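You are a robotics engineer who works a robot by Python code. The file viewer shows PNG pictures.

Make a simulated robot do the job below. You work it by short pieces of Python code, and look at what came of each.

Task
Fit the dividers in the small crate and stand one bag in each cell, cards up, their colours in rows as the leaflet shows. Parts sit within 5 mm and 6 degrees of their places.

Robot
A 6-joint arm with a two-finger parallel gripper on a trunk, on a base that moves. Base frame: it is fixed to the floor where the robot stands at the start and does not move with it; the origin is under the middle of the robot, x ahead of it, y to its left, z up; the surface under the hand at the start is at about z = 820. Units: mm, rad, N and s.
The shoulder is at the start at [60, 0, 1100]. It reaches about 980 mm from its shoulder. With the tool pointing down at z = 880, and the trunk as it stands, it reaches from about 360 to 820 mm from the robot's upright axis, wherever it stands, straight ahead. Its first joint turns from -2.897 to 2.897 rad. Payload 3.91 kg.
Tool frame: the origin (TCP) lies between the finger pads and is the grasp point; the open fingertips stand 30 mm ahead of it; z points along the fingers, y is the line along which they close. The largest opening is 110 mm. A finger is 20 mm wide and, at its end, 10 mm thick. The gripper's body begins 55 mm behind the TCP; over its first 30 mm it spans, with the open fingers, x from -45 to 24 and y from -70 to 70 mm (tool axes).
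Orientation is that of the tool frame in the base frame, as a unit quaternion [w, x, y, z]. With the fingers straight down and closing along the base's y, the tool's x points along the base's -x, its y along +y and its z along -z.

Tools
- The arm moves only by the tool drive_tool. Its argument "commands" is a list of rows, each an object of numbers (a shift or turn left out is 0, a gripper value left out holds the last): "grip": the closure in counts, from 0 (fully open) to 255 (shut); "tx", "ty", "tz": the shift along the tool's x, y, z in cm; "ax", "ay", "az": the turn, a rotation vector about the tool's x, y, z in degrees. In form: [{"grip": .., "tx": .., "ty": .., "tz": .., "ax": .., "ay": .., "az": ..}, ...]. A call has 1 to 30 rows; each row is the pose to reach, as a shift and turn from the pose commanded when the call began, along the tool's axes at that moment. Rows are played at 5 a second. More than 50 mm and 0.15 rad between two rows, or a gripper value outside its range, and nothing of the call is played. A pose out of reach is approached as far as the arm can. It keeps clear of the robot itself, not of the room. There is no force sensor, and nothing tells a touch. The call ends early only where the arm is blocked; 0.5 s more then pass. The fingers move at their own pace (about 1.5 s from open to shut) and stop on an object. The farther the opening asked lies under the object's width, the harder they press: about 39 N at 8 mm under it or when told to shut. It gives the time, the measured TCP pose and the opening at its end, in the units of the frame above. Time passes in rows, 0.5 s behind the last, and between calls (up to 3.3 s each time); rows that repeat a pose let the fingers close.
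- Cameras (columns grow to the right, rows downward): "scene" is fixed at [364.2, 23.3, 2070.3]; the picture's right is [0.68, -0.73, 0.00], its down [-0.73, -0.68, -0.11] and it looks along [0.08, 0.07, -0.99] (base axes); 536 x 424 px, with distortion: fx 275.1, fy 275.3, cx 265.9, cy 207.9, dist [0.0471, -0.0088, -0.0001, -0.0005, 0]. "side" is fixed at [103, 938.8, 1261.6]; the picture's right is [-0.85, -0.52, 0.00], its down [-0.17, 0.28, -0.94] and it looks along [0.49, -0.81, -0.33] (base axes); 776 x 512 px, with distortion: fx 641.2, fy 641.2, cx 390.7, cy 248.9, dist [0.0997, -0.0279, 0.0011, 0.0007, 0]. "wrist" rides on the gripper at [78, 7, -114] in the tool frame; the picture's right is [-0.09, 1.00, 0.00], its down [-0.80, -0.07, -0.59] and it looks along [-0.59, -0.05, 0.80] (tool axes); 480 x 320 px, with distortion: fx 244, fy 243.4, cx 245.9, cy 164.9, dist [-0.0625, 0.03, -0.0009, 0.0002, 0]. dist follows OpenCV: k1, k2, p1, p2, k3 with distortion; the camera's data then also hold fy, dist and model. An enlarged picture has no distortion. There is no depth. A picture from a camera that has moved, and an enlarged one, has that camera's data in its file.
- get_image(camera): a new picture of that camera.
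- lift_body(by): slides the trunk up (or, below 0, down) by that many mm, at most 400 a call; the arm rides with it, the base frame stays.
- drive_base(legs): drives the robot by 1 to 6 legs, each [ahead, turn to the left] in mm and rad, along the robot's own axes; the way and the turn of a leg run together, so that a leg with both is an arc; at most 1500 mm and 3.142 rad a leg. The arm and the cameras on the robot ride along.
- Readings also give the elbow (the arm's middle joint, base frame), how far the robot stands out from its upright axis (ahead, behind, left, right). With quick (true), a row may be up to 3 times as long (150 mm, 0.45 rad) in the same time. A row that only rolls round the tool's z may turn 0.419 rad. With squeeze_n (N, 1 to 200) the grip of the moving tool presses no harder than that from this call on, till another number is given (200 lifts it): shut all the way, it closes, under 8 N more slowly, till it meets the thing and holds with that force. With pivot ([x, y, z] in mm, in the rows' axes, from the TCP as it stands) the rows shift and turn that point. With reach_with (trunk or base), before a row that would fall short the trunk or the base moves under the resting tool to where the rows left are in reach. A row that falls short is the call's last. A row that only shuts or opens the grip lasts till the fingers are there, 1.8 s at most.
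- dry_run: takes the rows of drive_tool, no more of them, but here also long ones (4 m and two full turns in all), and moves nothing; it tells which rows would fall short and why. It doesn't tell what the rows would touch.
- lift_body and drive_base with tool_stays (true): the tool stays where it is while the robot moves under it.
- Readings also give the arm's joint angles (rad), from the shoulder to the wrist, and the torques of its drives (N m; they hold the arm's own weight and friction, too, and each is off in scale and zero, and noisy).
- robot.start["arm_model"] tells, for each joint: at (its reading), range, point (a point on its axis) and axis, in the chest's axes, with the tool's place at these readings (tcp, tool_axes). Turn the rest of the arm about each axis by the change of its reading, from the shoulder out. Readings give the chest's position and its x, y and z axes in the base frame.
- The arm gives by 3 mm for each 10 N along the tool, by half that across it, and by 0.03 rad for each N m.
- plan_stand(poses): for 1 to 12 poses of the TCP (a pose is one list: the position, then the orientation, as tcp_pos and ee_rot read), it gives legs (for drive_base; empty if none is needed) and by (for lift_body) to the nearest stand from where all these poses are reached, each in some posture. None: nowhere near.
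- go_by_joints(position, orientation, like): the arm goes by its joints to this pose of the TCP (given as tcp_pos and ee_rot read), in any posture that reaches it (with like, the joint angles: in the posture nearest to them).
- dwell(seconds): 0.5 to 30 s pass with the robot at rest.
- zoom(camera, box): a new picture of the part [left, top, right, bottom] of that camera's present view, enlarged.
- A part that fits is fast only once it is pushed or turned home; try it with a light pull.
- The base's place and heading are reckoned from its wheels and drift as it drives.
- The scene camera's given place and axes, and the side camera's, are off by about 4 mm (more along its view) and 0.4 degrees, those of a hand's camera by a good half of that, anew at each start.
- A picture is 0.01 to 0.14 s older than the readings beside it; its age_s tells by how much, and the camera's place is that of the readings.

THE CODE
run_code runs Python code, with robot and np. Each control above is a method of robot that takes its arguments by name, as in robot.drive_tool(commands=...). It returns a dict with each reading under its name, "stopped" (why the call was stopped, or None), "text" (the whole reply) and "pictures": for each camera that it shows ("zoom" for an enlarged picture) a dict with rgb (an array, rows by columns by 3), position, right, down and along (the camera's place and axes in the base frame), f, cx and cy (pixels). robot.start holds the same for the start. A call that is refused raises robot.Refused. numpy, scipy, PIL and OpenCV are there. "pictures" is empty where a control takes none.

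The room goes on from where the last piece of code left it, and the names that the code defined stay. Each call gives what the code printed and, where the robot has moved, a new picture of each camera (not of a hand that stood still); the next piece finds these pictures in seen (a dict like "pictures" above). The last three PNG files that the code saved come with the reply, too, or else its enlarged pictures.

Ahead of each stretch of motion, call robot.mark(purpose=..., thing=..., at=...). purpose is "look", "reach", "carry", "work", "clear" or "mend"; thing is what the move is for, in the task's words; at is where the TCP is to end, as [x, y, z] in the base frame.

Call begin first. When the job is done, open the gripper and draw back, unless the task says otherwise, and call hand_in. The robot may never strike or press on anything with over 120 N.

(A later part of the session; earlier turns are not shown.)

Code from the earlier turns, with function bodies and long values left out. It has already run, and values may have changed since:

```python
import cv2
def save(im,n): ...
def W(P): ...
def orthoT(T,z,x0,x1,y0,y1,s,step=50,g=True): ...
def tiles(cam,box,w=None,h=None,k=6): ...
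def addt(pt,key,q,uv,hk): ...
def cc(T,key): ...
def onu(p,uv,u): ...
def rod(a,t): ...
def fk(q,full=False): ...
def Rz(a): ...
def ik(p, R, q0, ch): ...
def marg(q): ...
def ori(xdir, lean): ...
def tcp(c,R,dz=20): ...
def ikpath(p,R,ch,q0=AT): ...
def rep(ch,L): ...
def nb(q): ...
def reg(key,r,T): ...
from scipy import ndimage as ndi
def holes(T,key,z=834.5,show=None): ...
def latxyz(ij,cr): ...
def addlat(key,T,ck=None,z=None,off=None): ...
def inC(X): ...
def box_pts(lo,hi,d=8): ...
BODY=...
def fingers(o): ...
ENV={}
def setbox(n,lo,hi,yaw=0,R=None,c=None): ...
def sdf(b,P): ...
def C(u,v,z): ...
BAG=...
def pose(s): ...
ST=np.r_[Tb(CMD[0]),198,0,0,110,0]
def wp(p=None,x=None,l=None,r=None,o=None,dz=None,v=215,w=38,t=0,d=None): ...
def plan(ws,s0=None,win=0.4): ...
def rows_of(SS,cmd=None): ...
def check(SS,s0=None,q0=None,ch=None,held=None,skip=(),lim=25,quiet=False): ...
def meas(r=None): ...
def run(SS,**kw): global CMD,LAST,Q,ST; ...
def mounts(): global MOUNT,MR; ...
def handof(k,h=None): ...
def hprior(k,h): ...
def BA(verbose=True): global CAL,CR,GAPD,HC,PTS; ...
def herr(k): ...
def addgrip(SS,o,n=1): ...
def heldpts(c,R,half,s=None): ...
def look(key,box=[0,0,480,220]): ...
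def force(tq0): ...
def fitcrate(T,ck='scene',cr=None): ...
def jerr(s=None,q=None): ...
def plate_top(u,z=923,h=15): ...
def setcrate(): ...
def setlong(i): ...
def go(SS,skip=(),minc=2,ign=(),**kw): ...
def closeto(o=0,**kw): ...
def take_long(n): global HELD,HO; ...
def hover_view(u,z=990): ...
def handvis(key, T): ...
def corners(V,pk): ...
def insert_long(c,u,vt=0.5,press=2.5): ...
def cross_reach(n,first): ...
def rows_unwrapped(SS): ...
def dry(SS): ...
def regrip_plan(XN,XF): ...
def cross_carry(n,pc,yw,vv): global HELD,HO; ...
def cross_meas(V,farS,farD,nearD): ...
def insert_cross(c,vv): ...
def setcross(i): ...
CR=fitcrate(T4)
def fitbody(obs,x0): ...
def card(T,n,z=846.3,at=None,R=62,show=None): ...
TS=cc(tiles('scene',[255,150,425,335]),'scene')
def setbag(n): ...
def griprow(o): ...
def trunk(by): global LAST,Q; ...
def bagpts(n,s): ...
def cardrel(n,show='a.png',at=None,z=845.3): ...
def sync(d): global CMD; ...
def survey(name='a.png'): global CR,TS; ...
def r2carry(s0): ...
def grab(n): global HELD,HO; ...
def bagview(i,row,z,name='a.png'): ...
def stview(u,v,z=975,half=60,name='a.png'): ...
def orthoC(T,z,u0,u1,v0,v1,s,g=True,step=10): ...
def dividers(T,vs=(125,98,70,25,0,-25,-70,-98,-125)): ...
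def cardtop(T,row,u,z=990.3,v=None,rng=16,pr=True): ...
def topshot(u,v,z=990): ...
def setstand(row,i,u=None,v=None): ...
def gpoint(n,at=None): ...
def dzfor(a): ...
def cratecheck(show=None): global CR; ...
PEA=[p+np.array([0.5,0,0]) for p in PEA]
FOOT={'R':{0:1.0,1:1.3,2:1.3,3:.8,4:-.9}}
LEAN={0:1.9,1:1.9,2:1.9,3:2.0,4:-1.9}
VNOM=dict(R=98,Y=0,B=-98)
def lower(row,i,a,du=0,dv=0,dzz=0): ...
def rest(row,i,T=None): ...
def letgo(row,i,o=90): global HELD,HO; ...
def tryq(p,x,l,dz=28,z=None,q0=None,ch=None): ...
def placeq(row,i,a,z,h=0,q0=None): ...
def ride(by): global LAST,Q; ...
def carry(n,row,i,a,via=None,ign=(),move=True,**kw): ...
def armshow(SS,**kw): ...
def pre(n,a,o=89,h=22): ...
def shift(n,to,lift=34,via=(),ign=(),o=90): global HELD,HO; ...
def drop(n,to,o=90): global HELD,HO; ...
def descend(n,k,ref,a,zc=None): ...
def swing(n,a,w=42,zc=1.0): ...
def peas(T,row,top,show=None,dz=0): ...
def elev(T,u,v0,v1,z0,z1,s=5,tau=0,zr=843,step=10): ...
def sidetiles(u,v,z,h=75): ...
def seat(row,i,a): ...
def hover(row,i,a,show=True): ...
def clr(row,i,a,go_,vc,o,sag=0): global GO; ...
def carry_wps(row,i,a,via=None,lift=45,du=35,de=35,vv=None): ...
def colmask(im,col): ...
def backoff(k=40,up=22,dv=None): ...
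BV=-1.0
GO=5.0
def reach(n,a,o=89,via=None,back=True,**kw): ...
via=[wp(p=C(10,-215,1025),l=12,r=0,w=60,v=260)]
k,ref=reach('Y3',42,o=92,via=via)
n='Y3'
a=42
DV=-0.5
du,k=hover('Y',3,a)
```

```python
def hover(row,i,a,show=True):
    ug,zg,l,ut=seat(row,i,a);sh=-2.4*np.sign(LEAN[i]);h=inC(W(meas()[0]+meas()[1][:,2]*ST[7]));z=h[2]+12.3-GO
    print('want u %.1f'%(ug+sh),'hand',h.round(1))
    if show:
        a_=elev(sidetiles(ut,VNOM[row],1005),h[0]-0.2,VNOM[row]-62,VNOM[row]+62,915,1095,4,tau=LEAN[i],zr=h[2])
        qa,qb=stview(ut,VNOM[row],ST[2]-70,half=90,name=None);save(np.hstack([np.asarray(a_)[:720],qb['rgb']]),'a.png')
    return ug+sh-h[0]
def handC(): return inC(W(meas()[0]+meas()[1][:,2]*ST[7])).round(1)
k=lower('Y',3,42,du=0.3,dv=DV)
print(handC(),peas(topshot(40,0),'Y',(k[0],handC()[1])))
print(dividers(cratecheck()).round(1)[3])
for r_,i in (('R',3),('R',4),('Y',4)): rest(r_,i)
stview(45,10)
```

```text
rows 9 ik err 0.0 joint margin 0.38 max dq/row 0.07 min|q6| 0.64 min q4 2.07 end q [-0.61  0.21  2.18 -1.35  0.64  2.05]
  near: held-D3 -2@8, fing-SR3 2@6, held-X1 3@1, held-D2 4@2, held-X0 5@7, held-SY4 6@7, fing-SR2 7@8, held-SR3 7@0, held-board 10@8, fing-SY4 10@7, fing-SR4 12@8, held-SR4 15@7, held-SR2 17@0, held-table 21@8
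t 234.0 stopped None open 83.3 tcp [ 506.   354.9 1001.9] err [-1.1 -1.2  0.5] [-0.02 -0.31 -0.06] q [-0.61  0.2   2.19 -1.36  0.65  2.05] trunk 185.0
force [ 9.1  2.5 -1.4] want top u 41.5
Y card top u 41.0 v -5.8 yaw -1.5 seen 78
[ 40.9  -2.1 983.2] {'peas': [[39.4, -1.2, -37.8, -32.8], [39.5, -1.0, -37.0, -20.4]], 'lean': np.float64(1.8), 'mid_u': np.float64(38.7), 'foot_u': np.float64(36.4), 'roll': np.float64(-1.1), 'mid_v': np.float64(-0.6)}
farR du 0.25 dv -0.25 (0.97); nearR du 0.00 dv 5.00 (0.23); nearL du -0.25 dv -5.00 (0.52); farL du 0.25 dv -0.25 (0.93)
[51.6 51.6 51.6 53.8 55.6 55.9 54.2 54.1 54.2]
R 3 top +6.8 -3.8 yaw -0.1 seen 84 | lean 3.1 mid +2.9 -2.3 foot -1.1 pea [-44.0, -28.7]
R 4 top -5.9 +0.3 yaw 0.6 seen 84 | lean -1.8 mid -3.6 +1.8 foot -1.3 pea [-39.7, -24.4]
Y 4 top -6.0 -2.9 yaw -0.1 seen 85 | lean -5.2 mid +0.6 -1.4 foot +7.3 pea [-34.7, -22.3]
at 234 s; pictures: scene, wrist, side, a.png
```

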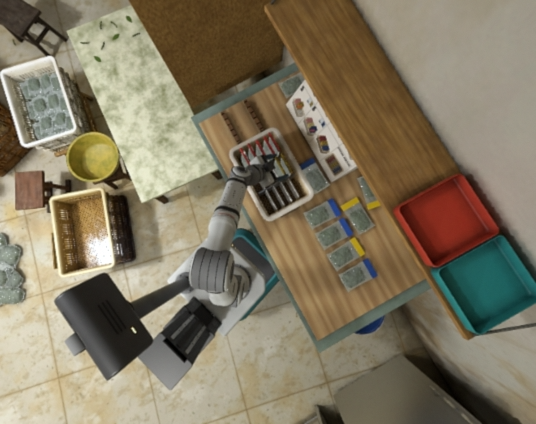

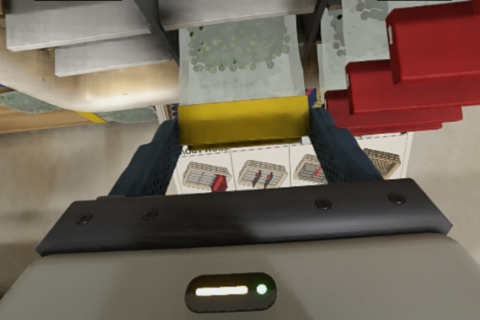

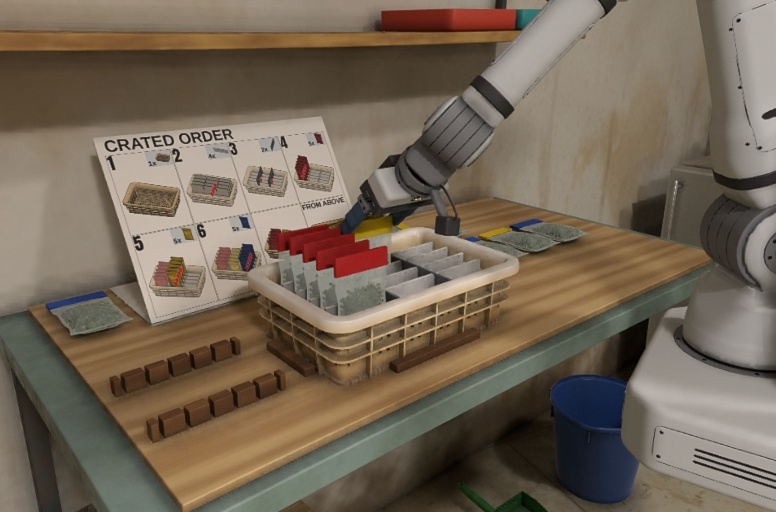

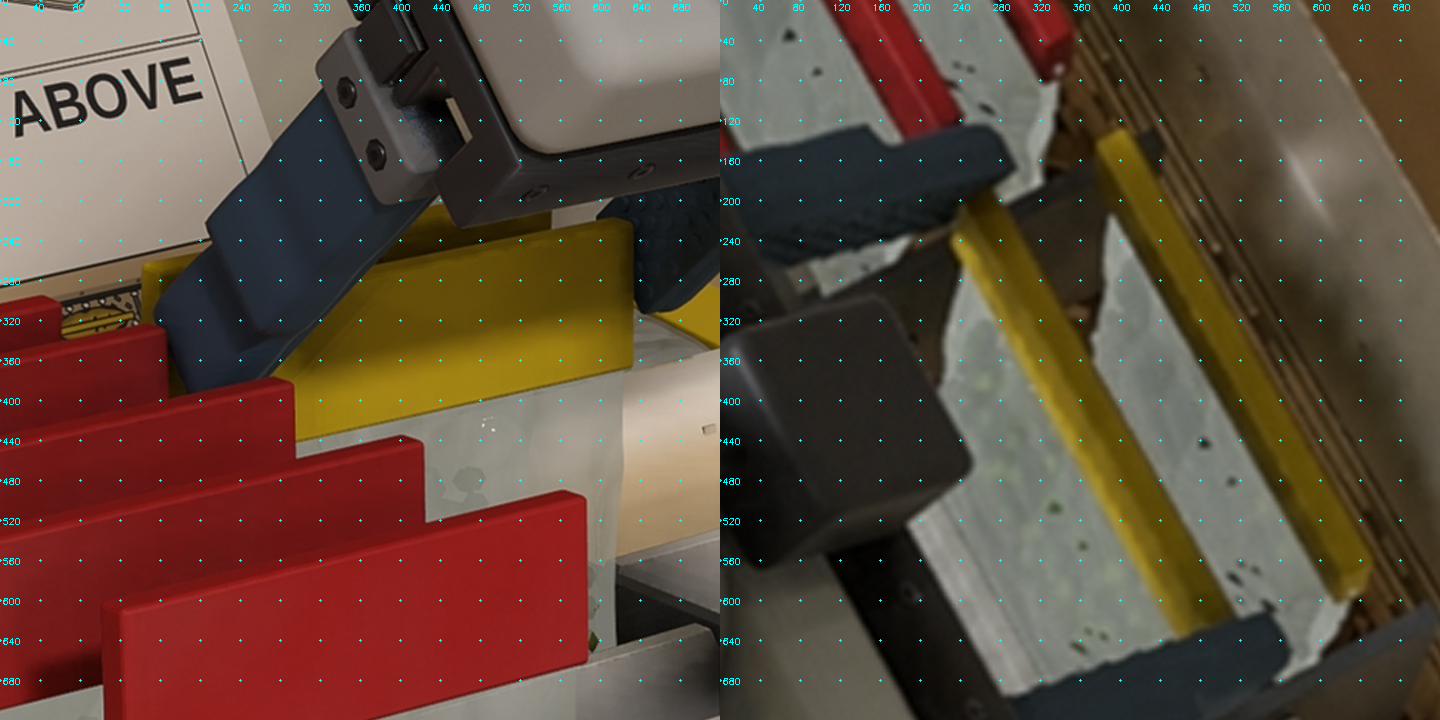

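```python
robot.mark(purpose='clear',thing='yellow bag',at=W(pose(ST)[0]).tolist())
kk=letgo('Y',3,88.3);del BAG['Y3'];print(handC())
for r_,i in (('R',3),('R',4),('Y',4)): rest(r_,i)
print(dividers(cratecheck()).round(1)[3])
survey('b.png')
```

```text
t 234.8 stopped None open 87.8 tcp [506.7 354.7 999.8] err [-0.4 -1.4 -1.6] [0.1  0.01 0.16] q [-0.61  0.2   2.19 -1.36  0.64  2.05] trunk 185.0
Y 3 top +5.5 -6.2 yaw -1.5 seen 79 | lean -3.3 mid +9.8 -4.7 foot +14.0 pea [-18.3, -14.2]
[ 41.5  -2.1 981. ]
R 3 top +6.9 -3.3 yaw 0.0 seen 83 | lean 3.1 mid +3.0 -1.8 foot -1.0 pea [-42.8, -27.5]
R 4 top -5.8 +0.3 yaw 0.6 seen 84 | lean -1.7 mid -3.6 +1.8 foot -1.4 pea [-40.0, -25.0]
Y 4 top -6.0 -3.0 yaw -0.2 seen 86 | lean -5.2 mid +0.7 -1.5 foot +7.3 pea [-36.1, -22.4]
farR du 0.25 dv -0.25 (0.97); nearR du 0.00 dv 5.00 (0.23); nearL du -0.25 dv -5.00 (0.52); farL du 0.25 dv -0.25 (0.92)
[51.6 51.6 51.6 51.6 56.5 56.1 54.2 54.2 54.4]
crate [485.83 357.62] yaw -0.68 n 31 rms 0.07
Y2 [0.2 0.1] -0.1 w 85.5 h 25.6 | Y4 [0.2 0.1] -0.1 w 86.1 h 25.7 | Y5 [-11.8   0.7] -3.7 w 56.8 h 26.2 | B1 [-0.1  0.1] 0.1 w 83.0 h 25.9 | B2 [0.1 0.1] 0.0 w 83.2 h 25.9 | B3 [0.1 0. ] -0.1 w 83.4 h 25.3 | B4 [ 6.8 -0.1] 1.6 w 71.0 h 24.3 |
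at 235 s; pictures: scene, wrist, side, b.png
```

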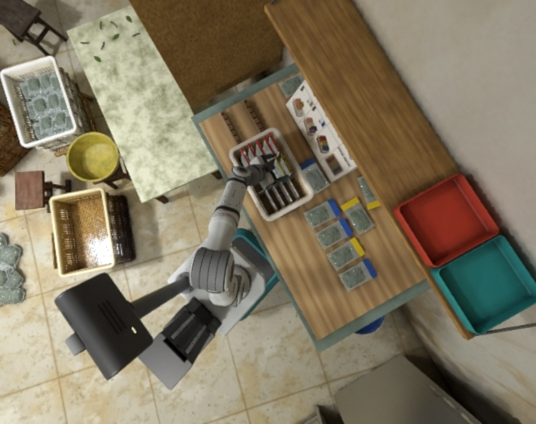

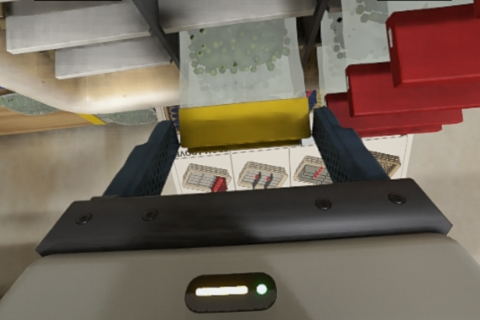

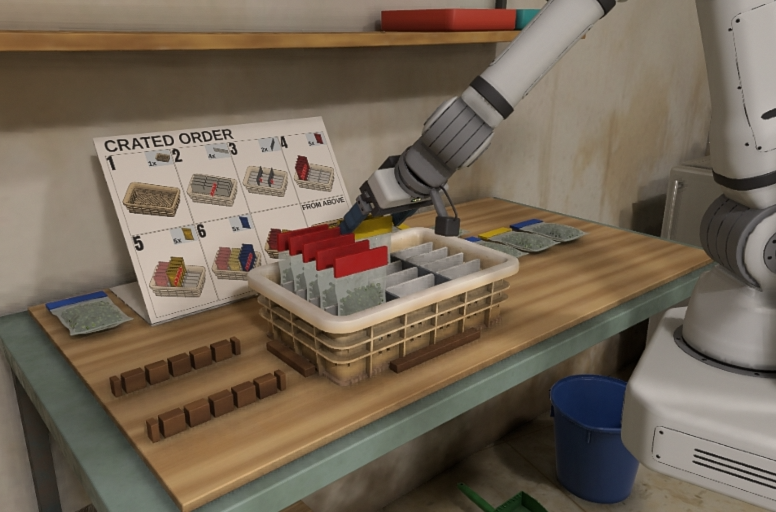

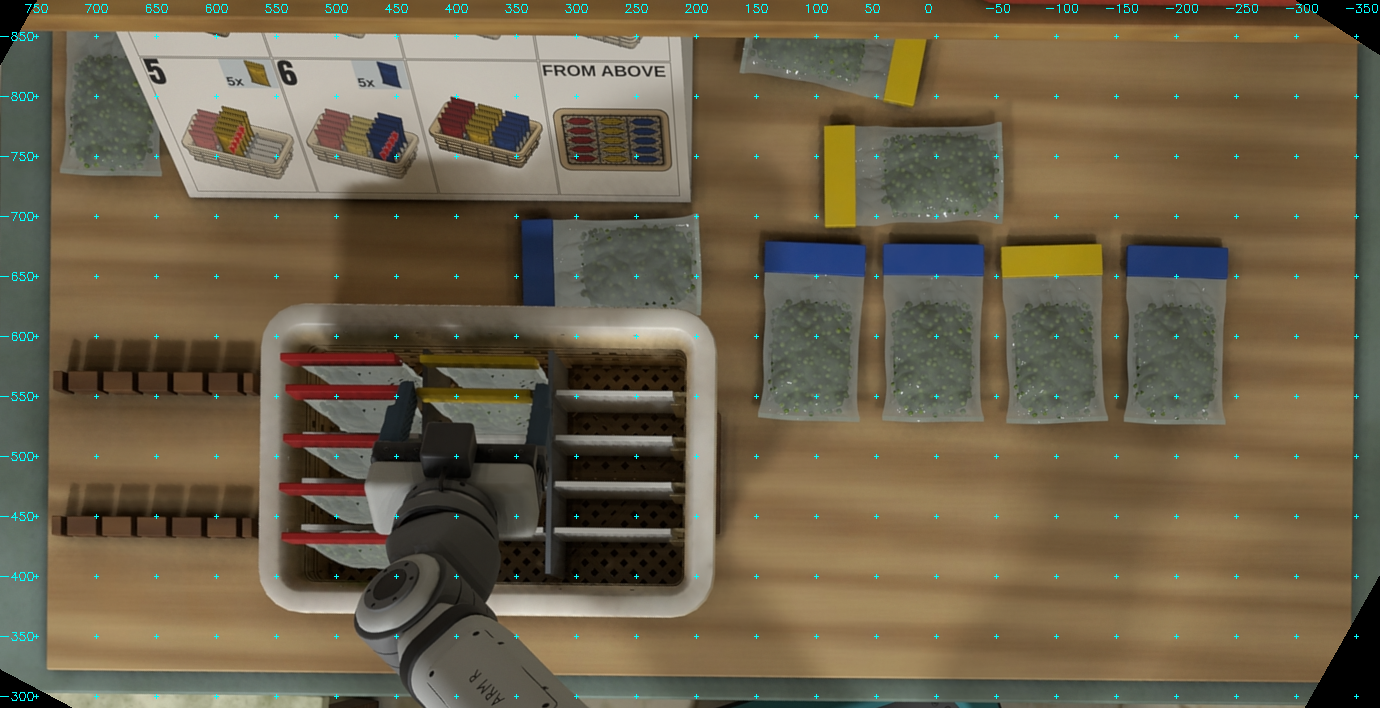

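```python
CR[0],CR[1],CR[3]=485.89,357.58,np.radians(-0.71)
def survey(name='a.png'):
    global TS
    T=tiles('scene',[195,65,425,335]);TS=cc(T,'scene');save(orthoT(TS,845.3,290,880,-370,780,1.2),name)
    for n in BAG:
        k=card(TS,n,z=845.3)
        if k: print(n,(k['c']-BAG[n][:2]).round(1),round(k['a']-BAG[n][2],1),'w',k['w'],'h',k['h'],end=' | ')
    print()
setstand('Y',3,41.5,-2.1);setstand('Y',4,66,-2.9);setstand('R',3,42.9,94.7);setstand('R',4,66.2,98.3)
BV=-0.3;GO=5.0
via=[wp(p=C(10,-225,1018),l=12,r=0,w=60,v=260),wp(p=[545,-10,935],l=-8,w=60,v=260)]
SS=plan([backoff()]+via+pre('Y2',40));check(SS);dry(SS)
G=gpoint('Y2');check(plan([wp(p=G+[0,0,1],v=60)],s0=SS[-1]),s0=SS[-1]);
```

```text
rows 18 ik err 0.0 joint margin 0.18 max dq/row 0.40 min|q6| 0.62 min q4 0.94 end q [ 0.49  1.06  0.94 -0.14  1.83 -0.19]
  near: fing-SR3 -0@0, fing-SY3 1@0, fing-SR2 7@0, fing-B2c 12@17, fing-Y2c 12@17, arm-shelf 12@13, fing-Y4 12@17, fing-SY4 14@0, fing-B3c 15@17, fing-SR4 15@0, fing-board 25@17
every row is in reach
rows 4 ik err 0.0 joint margin 0.19 max dq/row 2.24 min|q6| 1.78 min q4 0.94 end q [ 0.5   1.08  0.97 -0.13  1.78 -0.19]
  near: fing-Y4 1@3, fing-B2c 2@3, fing-Y2c 2@2, fing-board 4@3, fing-B3c 8@3, fing-table 15@3, body-Y4 21@3
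at 235 s; pictures: scene, wrist, side
```

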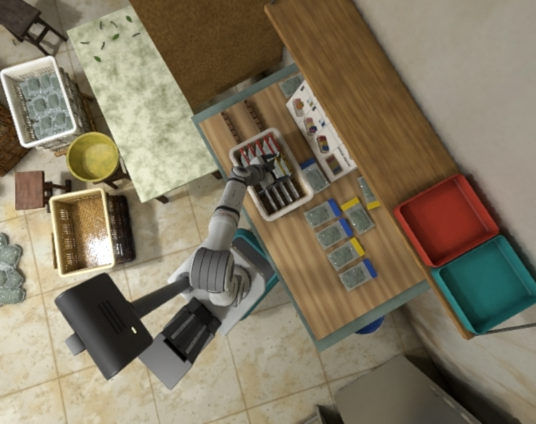

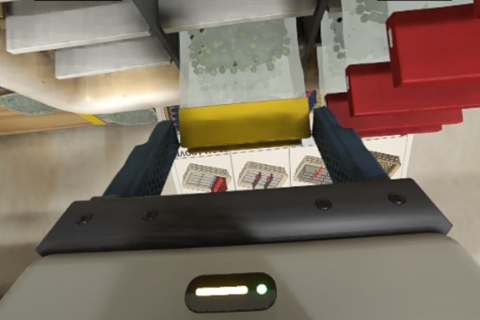

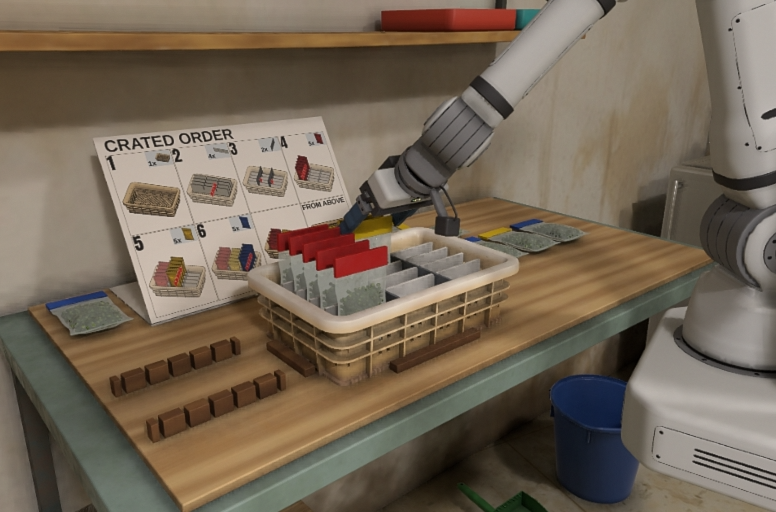

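```python
via=[wp(p=C(10,-225,1016),l=12,r=0,w=60,v=260),wp(p=[535,-5,930],l=-8,w=60,v=260)]
k,ref=reach('Y2',39,via=via)
for r_,i in (('R',3),('Y',3),('Y',4)): rest(r_,i)
```

```text
every row is in reach
rows 18 ik err 0.0 joint margin 0.20 max dq/row 0.40 min|q6| 0.62 min q4 0.96 end q [ 0.5   1.05  0.96 -0.13  1.8  -0.19]
  near: fing-SR3 -0@0, fing-SY3 1@0, fing-SR2 7@0, fing-B2c 12@17, fing-Y2c 12@17, fing-Y4 12@17, arm-shelf 13@13, fing-SY4 14@0, fing-B3c 15@17, fing-SR4 15@0, fing-board 25@17
t 238.9 stopped None open 88.9 tcp [687.7 -97.8 884.5] err [-1.3 -2.4 -1.9] [-0.01 -0.04  0.02] q [ 0.5   1.04  0.97 -0.13  1.79 -0.19] trunk 185.0
Y2 {'c': array([663.3, -96.6]), 'a': np.float64(1.5), 'h': np.float64(26.0), 'w': np.float64(84.0), 'fill': np.float64(1.01)} hand ref [670.6 -97.8 863.6] cmd [671.6 -95.8 865. ] card-hand [-7.3  1.2] hand yaw 1.4
R 3 top +5.8 -3.9 yaw -0.6 seen 85 | lean 2.9 mid +2.1 -2.4 foot -1.6 pea [-41.0, -24.1]
Y 3 top +4.6 -5.4 yaw -1.4 seen 81 | lean -2.7 mid +8.1 -3.9 foot +11.6 pea [-19.6, -11.6]
Y 4 top -6.8 -2.9 yaw -0.2 seen 86 | lean -1.5 mid -4.9 -1.4 foot -2.9 pea [-35.1, -20.8]
at 239 s; pictures: scene, wrist, side, a.png
```

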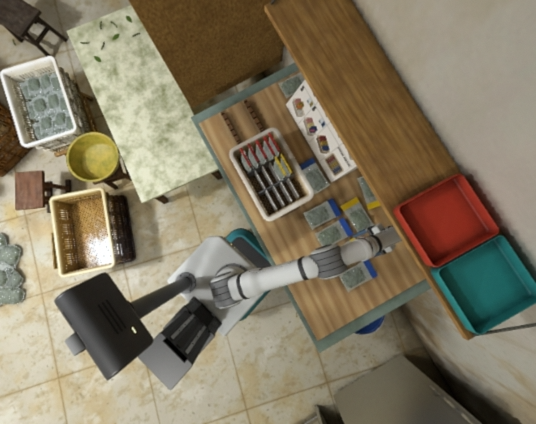

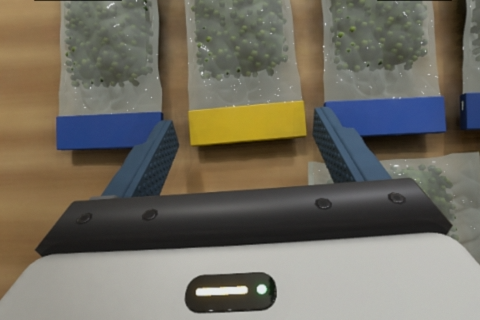

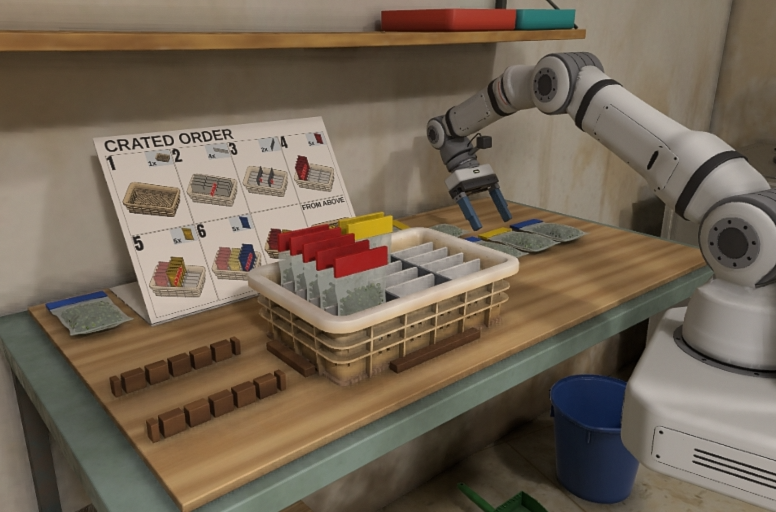

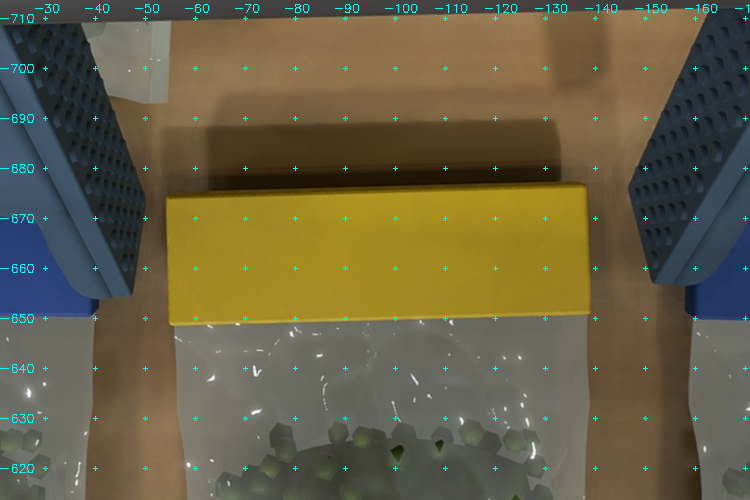

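```python
Tc_=cratecheck();print(dividers(Tc_).round(1))
save(orthoC(Tc_,990.3,-20,95,-70,160,6,step=10),'a.png')
```

```text
farR du 0.25 dv -0.25 (0.97); nearR du 0.00 dv 5.00 (0.22); nearL du -0.25 dv -5.00 (0.52); farL du 0.25 dv -0.25 (0.92)
[[-53.1 -53.8 -53.5 -53.  -53.  -53.1 -53.1 -53.1 -53. ]
 [-17.1 -15.8 -15.6 -16.9 -16.9 -16.9 -17.  -16.9 -17. ]
 [ 18.9  16.9  20.4  19.1  18.6  18.8  19.1  19.1  19.1]
 [ 53.9  56.4  56.5  53.1  56.5  55.5  53.6  53.6  53.8]]
at 239 s; pictures: a.png
```

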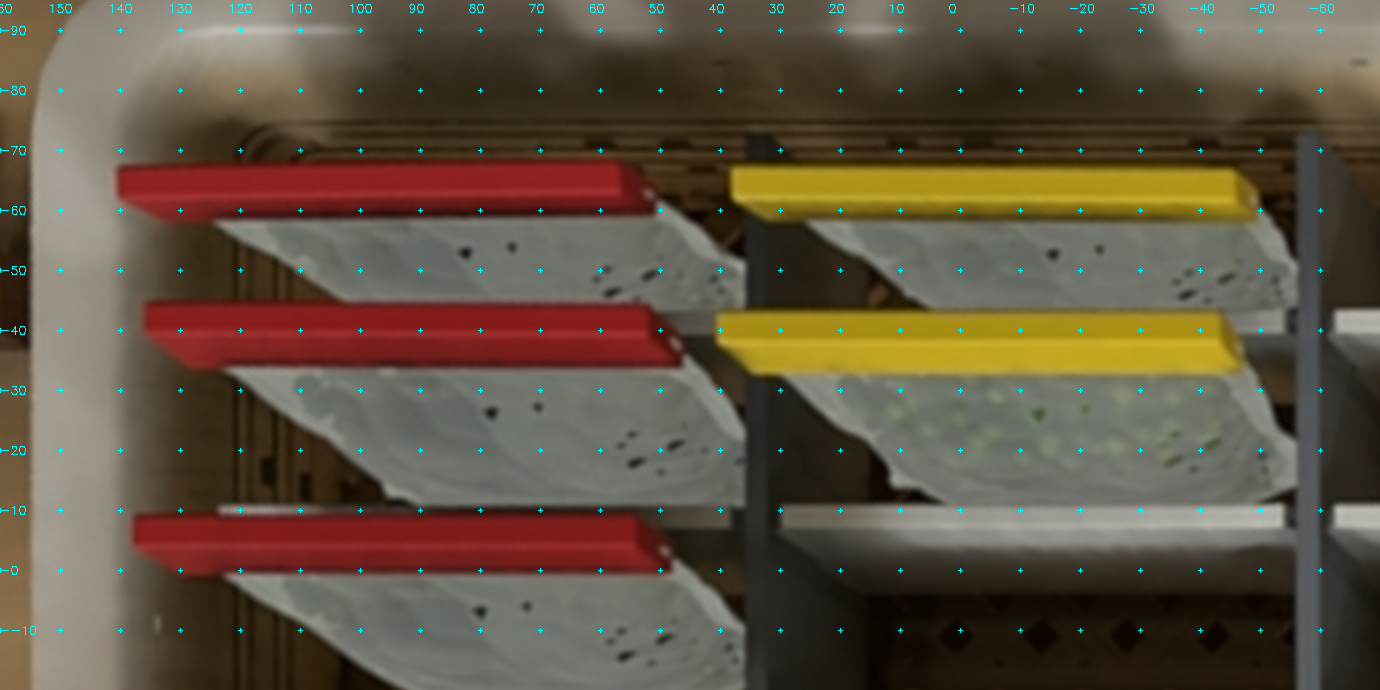

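```python
def cmask(im,row):
    f=im.astype(float);R_,G_,B_=f[...,0],f[...,1],f[...,2]
    sc=dict(R=R_-G_*1.2,Y=np.minimum(R_,G_*1.15)-B_*1.35,B=B_-R_*1.1)[row];sc=cv2.GaussianBlur(sc,(0,0),1.0)
    return sc>0.55*np.percentile(sc,92)
def cardtop(T,row,u,z=990.3,v=None,rng=16,pr=True):
    v=dict(R=98,Y=0,B=-98)[row] if v is None else v;s=8
    im=orthoC(T,z,u-rng,u+rng,v-52,v+52,s,g=False);m=ndi.binary_opening(cmask(im,row),iterations=2)
    lab,k=ndi.label(m);best=None
    for i in range(1,k+1):
        mm=lab==i;cols=np.nonzero(mm.any(0))[0]
        if len(cols)<200 or mm[0].any(): continue
        top=np.array([np.argmax(mm[:,c]) for c in cols]);ue=u+rng-(top-.5)/s;ve=v+52-cols/s
        ok=(ve<ve.max()-4)&(ve>v-36);pf=np.polyfit(ve[ok]-v,ue[ok],1)
        for _ in range(3):
            ok2=ok&(np.abs(np.polyval(pf,ve-v)-ue)<0.5)
            if ok2.sum()>30: pf=np.polyfit(ve[ok2]-v,ue[ok2],1)
        on=np.abs(np.polyval(pf,ve-v)-ue)<1.3;res=(pf[1]-2.75,ve[on].max()-41.8,-np.degrees(np.arctan(pf[0])),ve[on].max()-ve[on].min())
        if best is None or abs(res[0]-u)<abs(best[0]-u): best=res
    if pr and best: print(row,'card top u %.1f v %.1f yaw %.1f seen %.0f'%best)
    return best
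for r_,i in [('R',i) for i in range(5)]+[('Y',3),('Y',4)]:
    kk=rest(r_,i);setstand(r_,i,*kk[:2])
n='Y2';a=39;DV=-0.2
descend(n,k,ref,a,zc=1.2);grab(n)
via=[wp(p=[565,-20,950],l=-12,v=235,w=41)]
carry(n,'Y',2,a,via,de=32,move=False)
```

```text
R 0 top +5.9 -1.8 yaw 0.1 seen 85 | lean -1.1 mid +7.3 -0.3 foot +8.7 pea [-27.8, -16.4]
R 1 top +6.1 +0.3 yaw 0.1 seen 84 | lean -1.3 mid +7.8 +1.8 foot +9.5 pea [-36.2, -20.3]
R 2 top +6.3 -2.2 yaw 0.2 seen 84 | lean 2.2 mid +3.5 -0.7 foot +0.8 pea [-38.6, -25.3]
R 3 top +5.6 -4.2 yaw -0.6 seen 84 | lean 2.7 mid +2.2 -2.7 foot -1.4 pea [-40.5, -24.0]
R 4 top -6.9 +0.3 yaw 0.7 seen 84 | lean -2.2 mid -4.1 +1.8 foot -1.2 pea [-37.9, -22.5]
Y 3 top +4.2 -1.8 yaw -0.4 seen 84 | lean 1.4 mid +2.4 -0.3 foot +0.5 pea [-24.8, -13.3]
Y 4 top -7.7 -3.5 yaw -0.2 seen 85 | lean -2.5 mid -4.5 -2.0 foot -1.2 pea [-35.3, -21.2]
rows 4 ik err 0.0 joint margin 0.21 max dq/row 0.02 min|q6| 1.76 min q4 0.97 end q [ 0.5   1.06  0.99 -0.13  1.76 -0.19]
  near: fing-B2c 1@3, fing-Y4 2@3, fing-Y2c 2@3, fing-board 4@3, fing-B3c 9@3, fing-table 15@3, body-Y4 23@3
t 239.9 stopped None open 88.9 tcp [684.4 -96.  863. ] err [-1.5 -1.2 -2.6] [-0.05 -0.05 -0.09] q [ 0.5   1.06  1.   -0.13  1.75 -0.18] trunk 185.0
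t 241.0 stopped None open 82.8 tcp [685.1 -95.8 864.2] err [-0.8 -1.  -1.4] [ 0.18  0.1  -0.05] q [ 0.5   1.06  0.99 -0.13  1.76 -0.19] trunk 185.0
rows 18 ik err 0.0 joint margin 0.22 max dq/row 0.32 min|q6| 0.74 min q4 0.99 end q [-0.71  0.03  2.14 -1.15  0.81  1.83]
  near: held-board 3@0, fing-Y4 4@0, fing-B2c 4@0, fing-board 7@0, held-SR2 9@17, fing-B3c 12@0, arm-shelf 12@5, held-X0 12@17, held-X1 13@17, held-B3 13@0, held-table 14@0, held-B2c 14@0, held-B2 15@2, held-Y4 18@0, held-D2 18@17, fing-table 18@0, held-B3c 19@0, held-D1 19@17, held-SR1 19@17, held-rimR 20@10, held-SY3 21@17, held-SR3 24@17
min j2 -0.13
every row is in reach
at 241 s; pictures: scene, wrist, side, 1149_zoom.png, 1150_zoom.png, 1151_zoom.png
```

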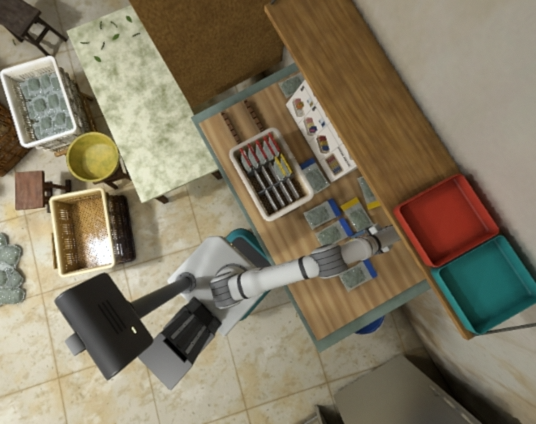

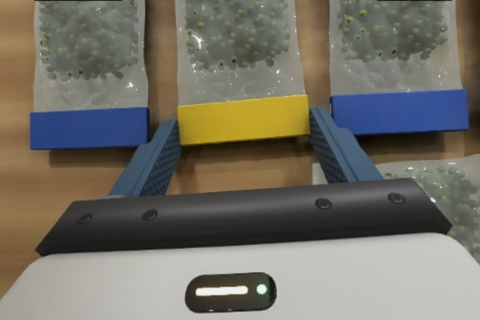

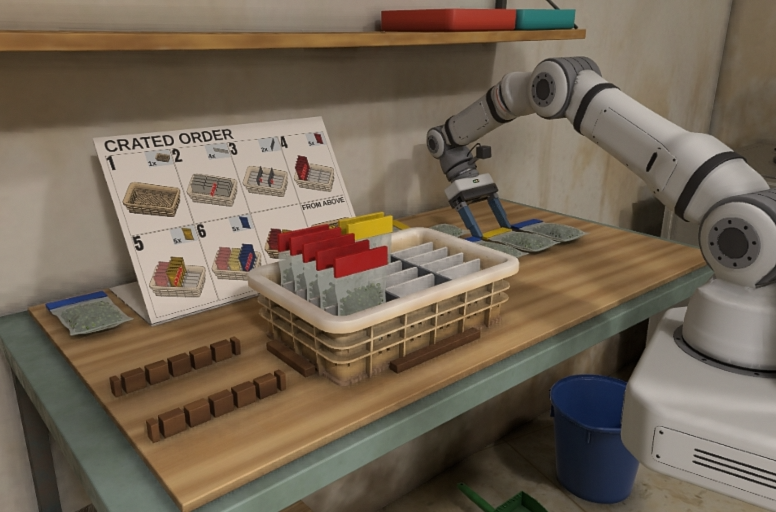

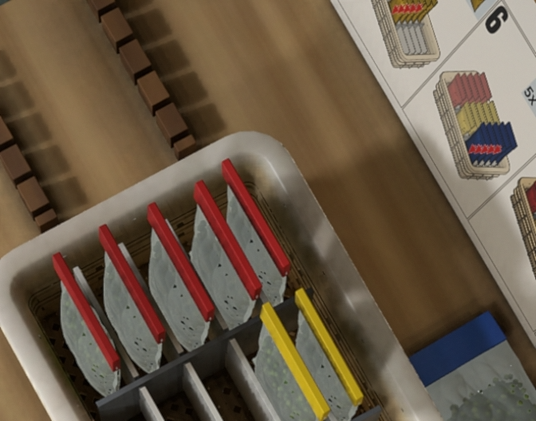

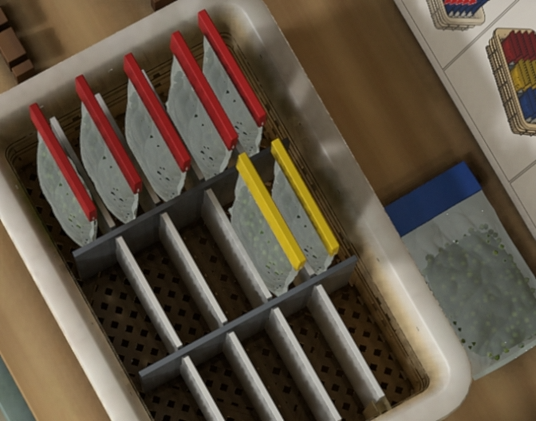

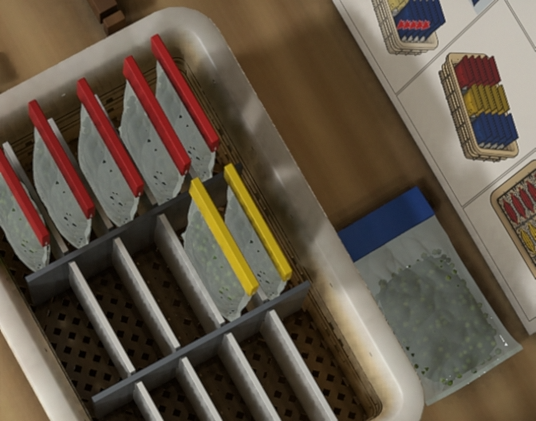

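```python
def peas(T,row,top,show=None,dz=0,exp=None):
    loc=PEA[0];z=978+loc[2]+dz;s=8;im=orthoC(T,z,top[0]+loc[0]-6,top[0]+loc[0]+6,top[1]+loc[1]-4,top[1]+loc[1]+5,s,g=False).astype(float)[...,2]
    g=cv2.GaussianBlur(im,(0,0),5)-cv2.GaussianBlur(im,(0,0),12);g[:10]=g[-10:]=0;g[:,:8]=g[:,-8:]=0
    r_,c_=np.unravel_index(np.argmin(g),g.shape);u,v,h=top[0]+loc[0]+6-r_/s-loc[0],top[1]+5-c_/s,loc[2]
    tau=(top[0]-u)/(12.5-h);rho=(top[1]-v)/(12.5-h)
    return dict(peas=[[round(u,1),round(v,1),h,round(g.min(),1)]],lean=round(np.degrees(tau),1),mid_u=round(top[0]-tau*73.5,1),foot_u=round(top[0]-tau*147.5,1),roll=round(np.degrees(rho),1),mid_v=round(top[1]-rho*73.5,1))
via=[wp(p=[552,-20,945],l=-12,v=235,w=41)]
carry('Y2','Y',2,39,via,de=32)
du=hover('Y',2,39)
```

```text
every row is in reach
rows 18 ik err 0.0 joint margin 0.22 max dq/row 0.33 min|q6| 0.74 min q4 0.99 end q [-0.71  0.03  2.14 -1.15  0.81  1.83]
  near: held-board 3@0, fing-Y4 4@0, fing-B2c 4@0, fing-board 7@0, held-SR2 9@17, fing-B3c 12@0, held-X0 12@17, held-X1 13@17, held-B3 13@0, held-table 14@0, held-B2c 14@0, held-B2 15@2, held-Y4 18@0, held-D2 18@17, fing-table 18@0, held-B3c 19@0, held-D1 19@17, held-rimR 19@10, held-SR1 19@17, arm-shelf 20@5, held-SY3 21@17, held-SR3 24@17
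t 245.0 stopped None open 82.8 tcp [ 468.5  356.5 1091. ] err [ 0.1 -0.9 -1.3] [ 0.16  0.17 -0.26] q [-0.7   0.03  2.14 -1.15  0.8   1.83] trunk 185.0
want u 3.5 hand [   3.9   -1.  1073.5]
at 245 s; pictures: scene, wrist, side, a.png
```

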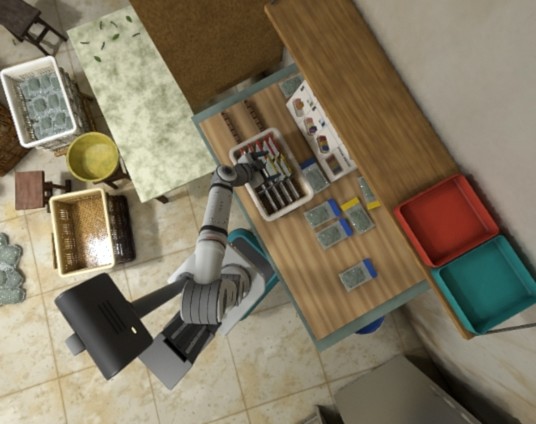

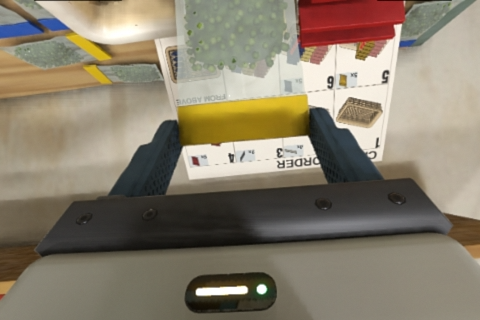

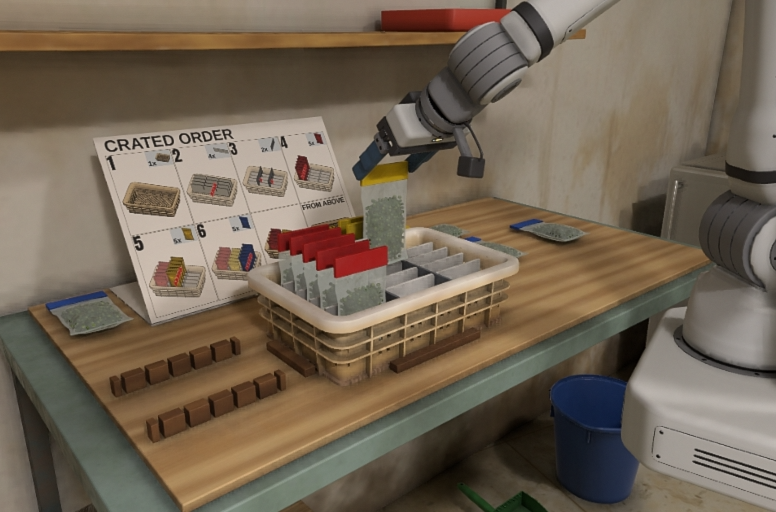

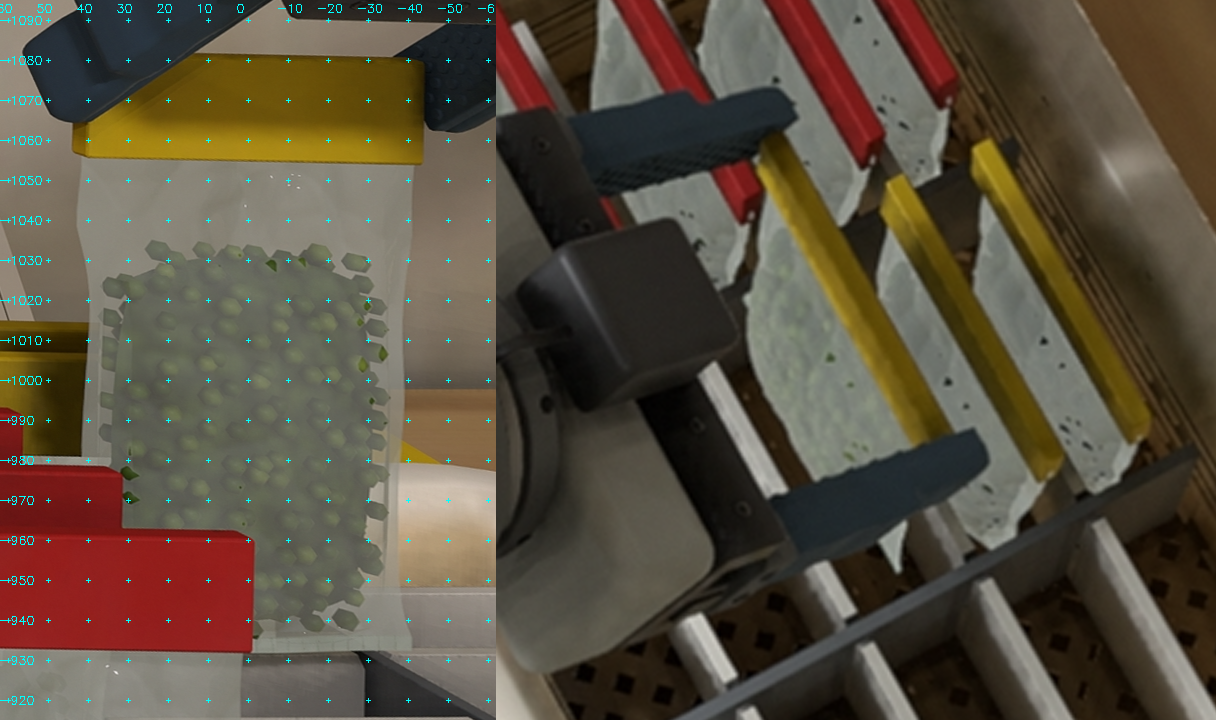

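```python
def setin(n,row,i,a,du=0,o=88.5,auto=True):
    k=lower(row,i,a,du=du,dv=DV);h=handC();p=peas(topshot(-72+36*i,VNOM[row]),row,(k[0],h[1]));print(h,p)
    ug,zg,l,ut=seat(row,i,a);e=(meas()[0]-pose(ST)[0])
    ok=abs(k[0]-ut)<1.8 and abs(h[1]-VNOM[row]+1.4)<2.2 and e[2]<2.0 and abs(p['lean']-LEAN[i])<1.0
    if ok and auto:
        robot.mark(purpose='clear',thing=dict(R='red',Y='yellow',B='blue')[row]+' bag',at=W(pose(ST)[0]).tolist())
        kk=letgo(row,i,o);del BAG[n];print('hand',handC())
    else: print('NOT released')
    stview(ut,VNOM[row]+8)
setin('Y2','Y',2,39,du=0.1)
```

```text
rows 9 ik err 0.0 joint margin 0.30 max dq/row 0.07 min|q6| 0.73 min q4 2.15 end q [-0.7   0.18  2.26 -1.43  0.73  2.2 ]
  near: held-D2 -2@7, fing-SR2 3@6, held-X1 3@1, held-D1 4@2, held-X0 4@7, fing-SR1 6@8, held-SR2 9@0, held-board 10@8, held-SY3 18@8, held-SR1 19@0, held-table 21@8, held-SR3 22@8, fing-SY3 22@8, fing-SR3 24@8
t 247.0 stopped None open 82.8 tcp [ 470.4  355.9 1000.5] err [-0.4 -1.   0.5] [ 0.15 -0.09 -0.16] q [-0.7   0.18  2.26 -1.43  0.73  2.2 ] trunk 185.0
force [5.  2.4 2.9] want top u 6.2
Y card top u 6.4 v -4.3 yaw 0.2 seen 80
[  6.   -1.5 983.1] {'peas': [[np.float64(4.4), np.float64(-1.2), np.float64(-37.787257709129165), np.float64(-27.4)]], 'lean': np.float64(2.3), 'mid_u': np.float64(3.5), 'foot_u': np.float64(0.5), 'roll': np.float64(-0.3), 'mid_v': np.float64(-1.1)}
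t 247.7 stopped None open 88.8 tcp [470.8 355.9 998.3] err [-0.1 -1.  -1.7] [-0.12 -0.03 -0.16] q [-0.7   0.18  2.26 -1.43  0.72  2.2 ] trunk 185.0
Y 2 top +6.6 -2.2 yaw 0.1 seen 84 | lean 2.4 mid +3.5 -0.7 foot +0.4 pea [np.float64(-31.0)]
hand [  6.3  -1.6 980.9]
at 248 s; pictures: scene, wrist, side, a.png
```

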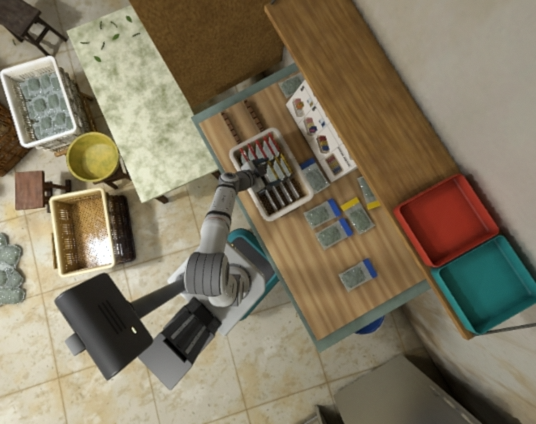

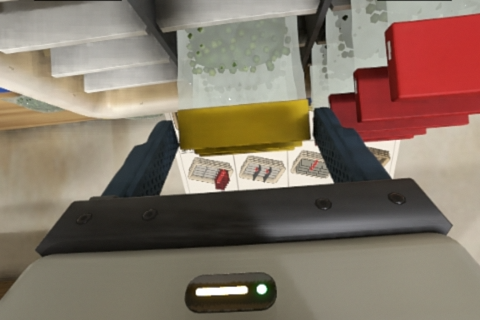

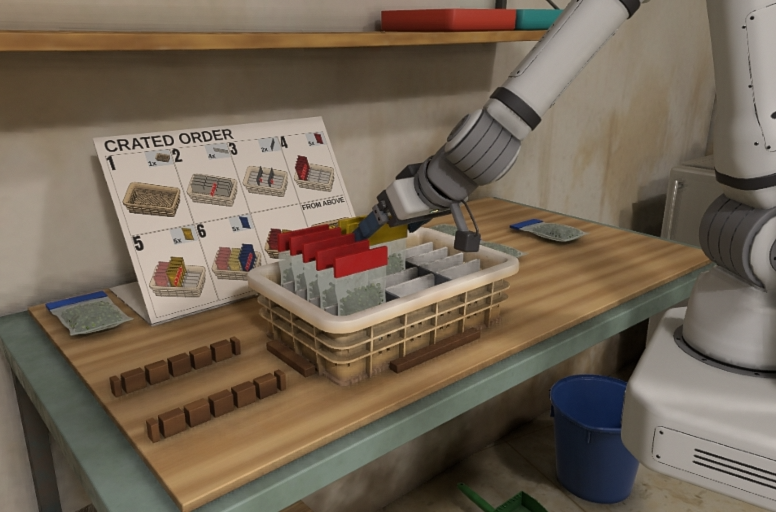

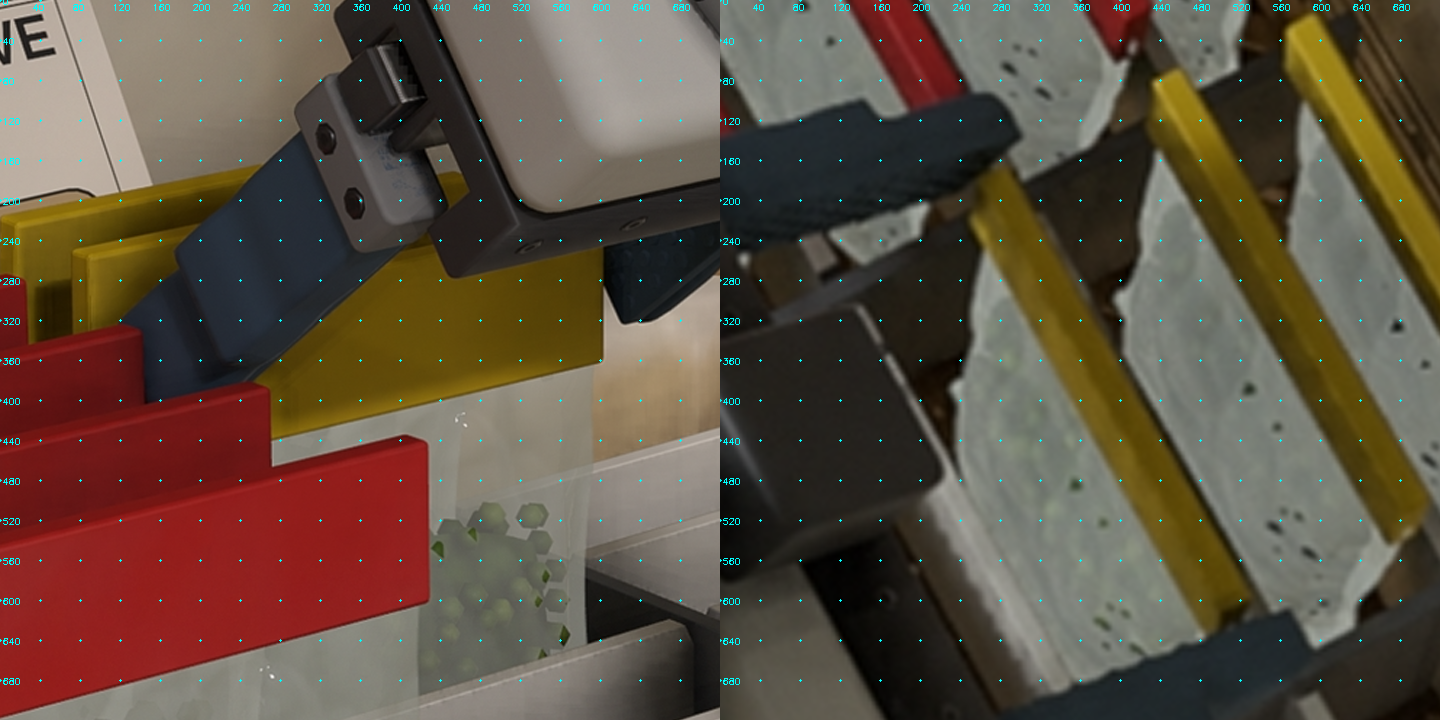

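```python
survey('b.png')
print(ENV['leaflet']);print(BODY.min(0),BODY.max(0),len(BODY))
for a in (30,34,37,40):
    GO=6.0
    via=[wp(p=C(10,-225,1016),l=14,r=0,w=60,v=260),wp(p=[620,50,935],x=245,l=-14,w=60,v=260)]
    SS=plan([backoff()]+via+pre('Y4',a));qs,b,e=check(SS)
    G=gpoint('Y4');check(plan([wp(p=G+[0,0,1],v=60)],s0=SS[-1]),s0=SS[-1],q0=qs[-1]);print()
```

```text
Y4 [0.2 0.1] 0.0 w 86.1 h 25.7 | Y5 [-11.8   0.8] -3.7 w 56.8 h 26.2 | B1 [-0.1  0.1] 0.1 w 83.0 h 25.9 | B2 [0.1 0.1] 0.0 w 83.2 h 25.9 | B3 [0.1 0.1] -0.1 w 83.5 h 25.3 | B4 [ 6.9 -0.1] 1.6 w 71.0 h 24.3 | 
(array([789., 416., 965.]), array([  2., 212., 151.]), array([[ 0.88,  0.  ,  0.47],
       [ 0.  ,  1.  ,  0.  ],
       [-0.47,  0.  ,  0.88]]))
[ -45.  -70. -160.] [108.  70. -55.] 812
rows 20 ik err 0.0 joint margin 0.26 max dq/row 0.44 min|q6| 0.62 min q4 1.36 end q [ 0.05  0.81  1.37 -0.55  1.17 -1.04]
  near: fing-SR2 0@0, fing-SY2 1@0, fing-SR1 7@0, body-leaflet 10@19, fing-B1c 11@19, fing-Y4c 12@19, fing-Y5 14@19, arm-shelf 14@13, fing-SY3 24@0, fing-board 25@19, arm-leaflet 34@19
rows 4 ik err 0.0 joint margin 0.85 max dq/row 0.01 min|q6| 1.13 min q4 1.37 end q [ 0.05  0.84  1.38 -0.56  1.13 -1.02]
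  near: fing-B1c 1@3, fing-Y4c 2@2, fing-board 4@3, body-leaflet 10@0, fing-Y5 11@3, fing-Y5c 12@3, fing-table 15@3, arm-leaflet 24@3

rows 20 ik err 0.0 joint margin 0.26 max dq/row 0.45 min|q6| 0.62 min q4 1.35 end q [ 0.03  0.83  1.35 -0.61  1.21 -0.99]
  near: fing-SR2 0@0, fing-SY2 1@0, body-leaflet 4@19, fing-SR1 7@0, fing-B1c 11@19, fing-Y4c 12@19, fing-Y5 14@19, arm-shelf 14@13, fing-SY3 24@0, fing-board 25@19, arm-leaflet 30@19
rows 4 ik err 0.0 joint margin 0.80 max dq/row 0.01 min|q6| 1.17 min q4 1.36 end q [ 0.03  0.86  1.37 -0.62  1.17 -0.97]
  near: fing-B1c 1@3, fing-Y4c 2@2, fing-board 4@3, body-leaflet 4@0, fing-Y5 11@3, fing-Y5c 13@3, fing-table 15@3, arm-leaflet 20@3

rows 20 ik err 0.0 joint margin 0.26 max dq/row 0.45 min|q6| 0.61 min q4 1.34 end q [ 0.01  0.85  1.34 -0.65  1.24 -0.96]
  near: body-leaflet -1@19, fing-SR2 0@0, fing-SY2 1@0, fing-SR1 7@0, fing-B1c 11@19, fing-Y4c 12@19, arm-shelf 13@13, fing-Y5 14@19, fing-SY3 24@0, fing-board 25@19, arm-leaflet 27@19
rows 4 ik err 0.0 joint margin 0.77 max dq/row 0.01 min|q6| 1.21 min q4 1.35 end q [ 0.02  0.88  1.35 -0.66  1.21 -0.94]
  near: body-leaflet 0@1, fing-B1c 1@3, fing-Y4c 2@2, fing-board 4@3, fing-Y5 11@3, fing-Y5c 13@3, fing-table 15@3, arm-leaflet 17@3

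rows 20 ik err 0.0 joint margin 0.26 max dq/row 0.45 min|q6| 0.61 min q4 1.33 end q [-0.    0.87  1.33 -0.7   1.27 -0.94]
  near: body-leaflet -2@17, fing-SR2 0@0, fing-SY2 1@0, fing-SR1 7@0, fing-B1c 11@19, fing-Y4c 12@19, arm-shelf 14@13, fing-Y5 14@19, arm-leaflet 23@19, fing-SY3 24@0, fing-board 25@19
rows 4 ik err 0.0 joint margin 0.74 max dq/row 0.01 min|q6| 1.24 min q4 1.33 end q [ 0.    0.89  1.34 -0.7   1.24 -0.92]
  near: body-leaflet -2@2, fing-B1c 1@2, fing-Y4c 2@2, fing-board 4@3, fing-Y5 11@3, arm-leaflet 13@3, fing-Y5c 13@3, fing-table 15@3
at 248 s; pictures: b.png
```

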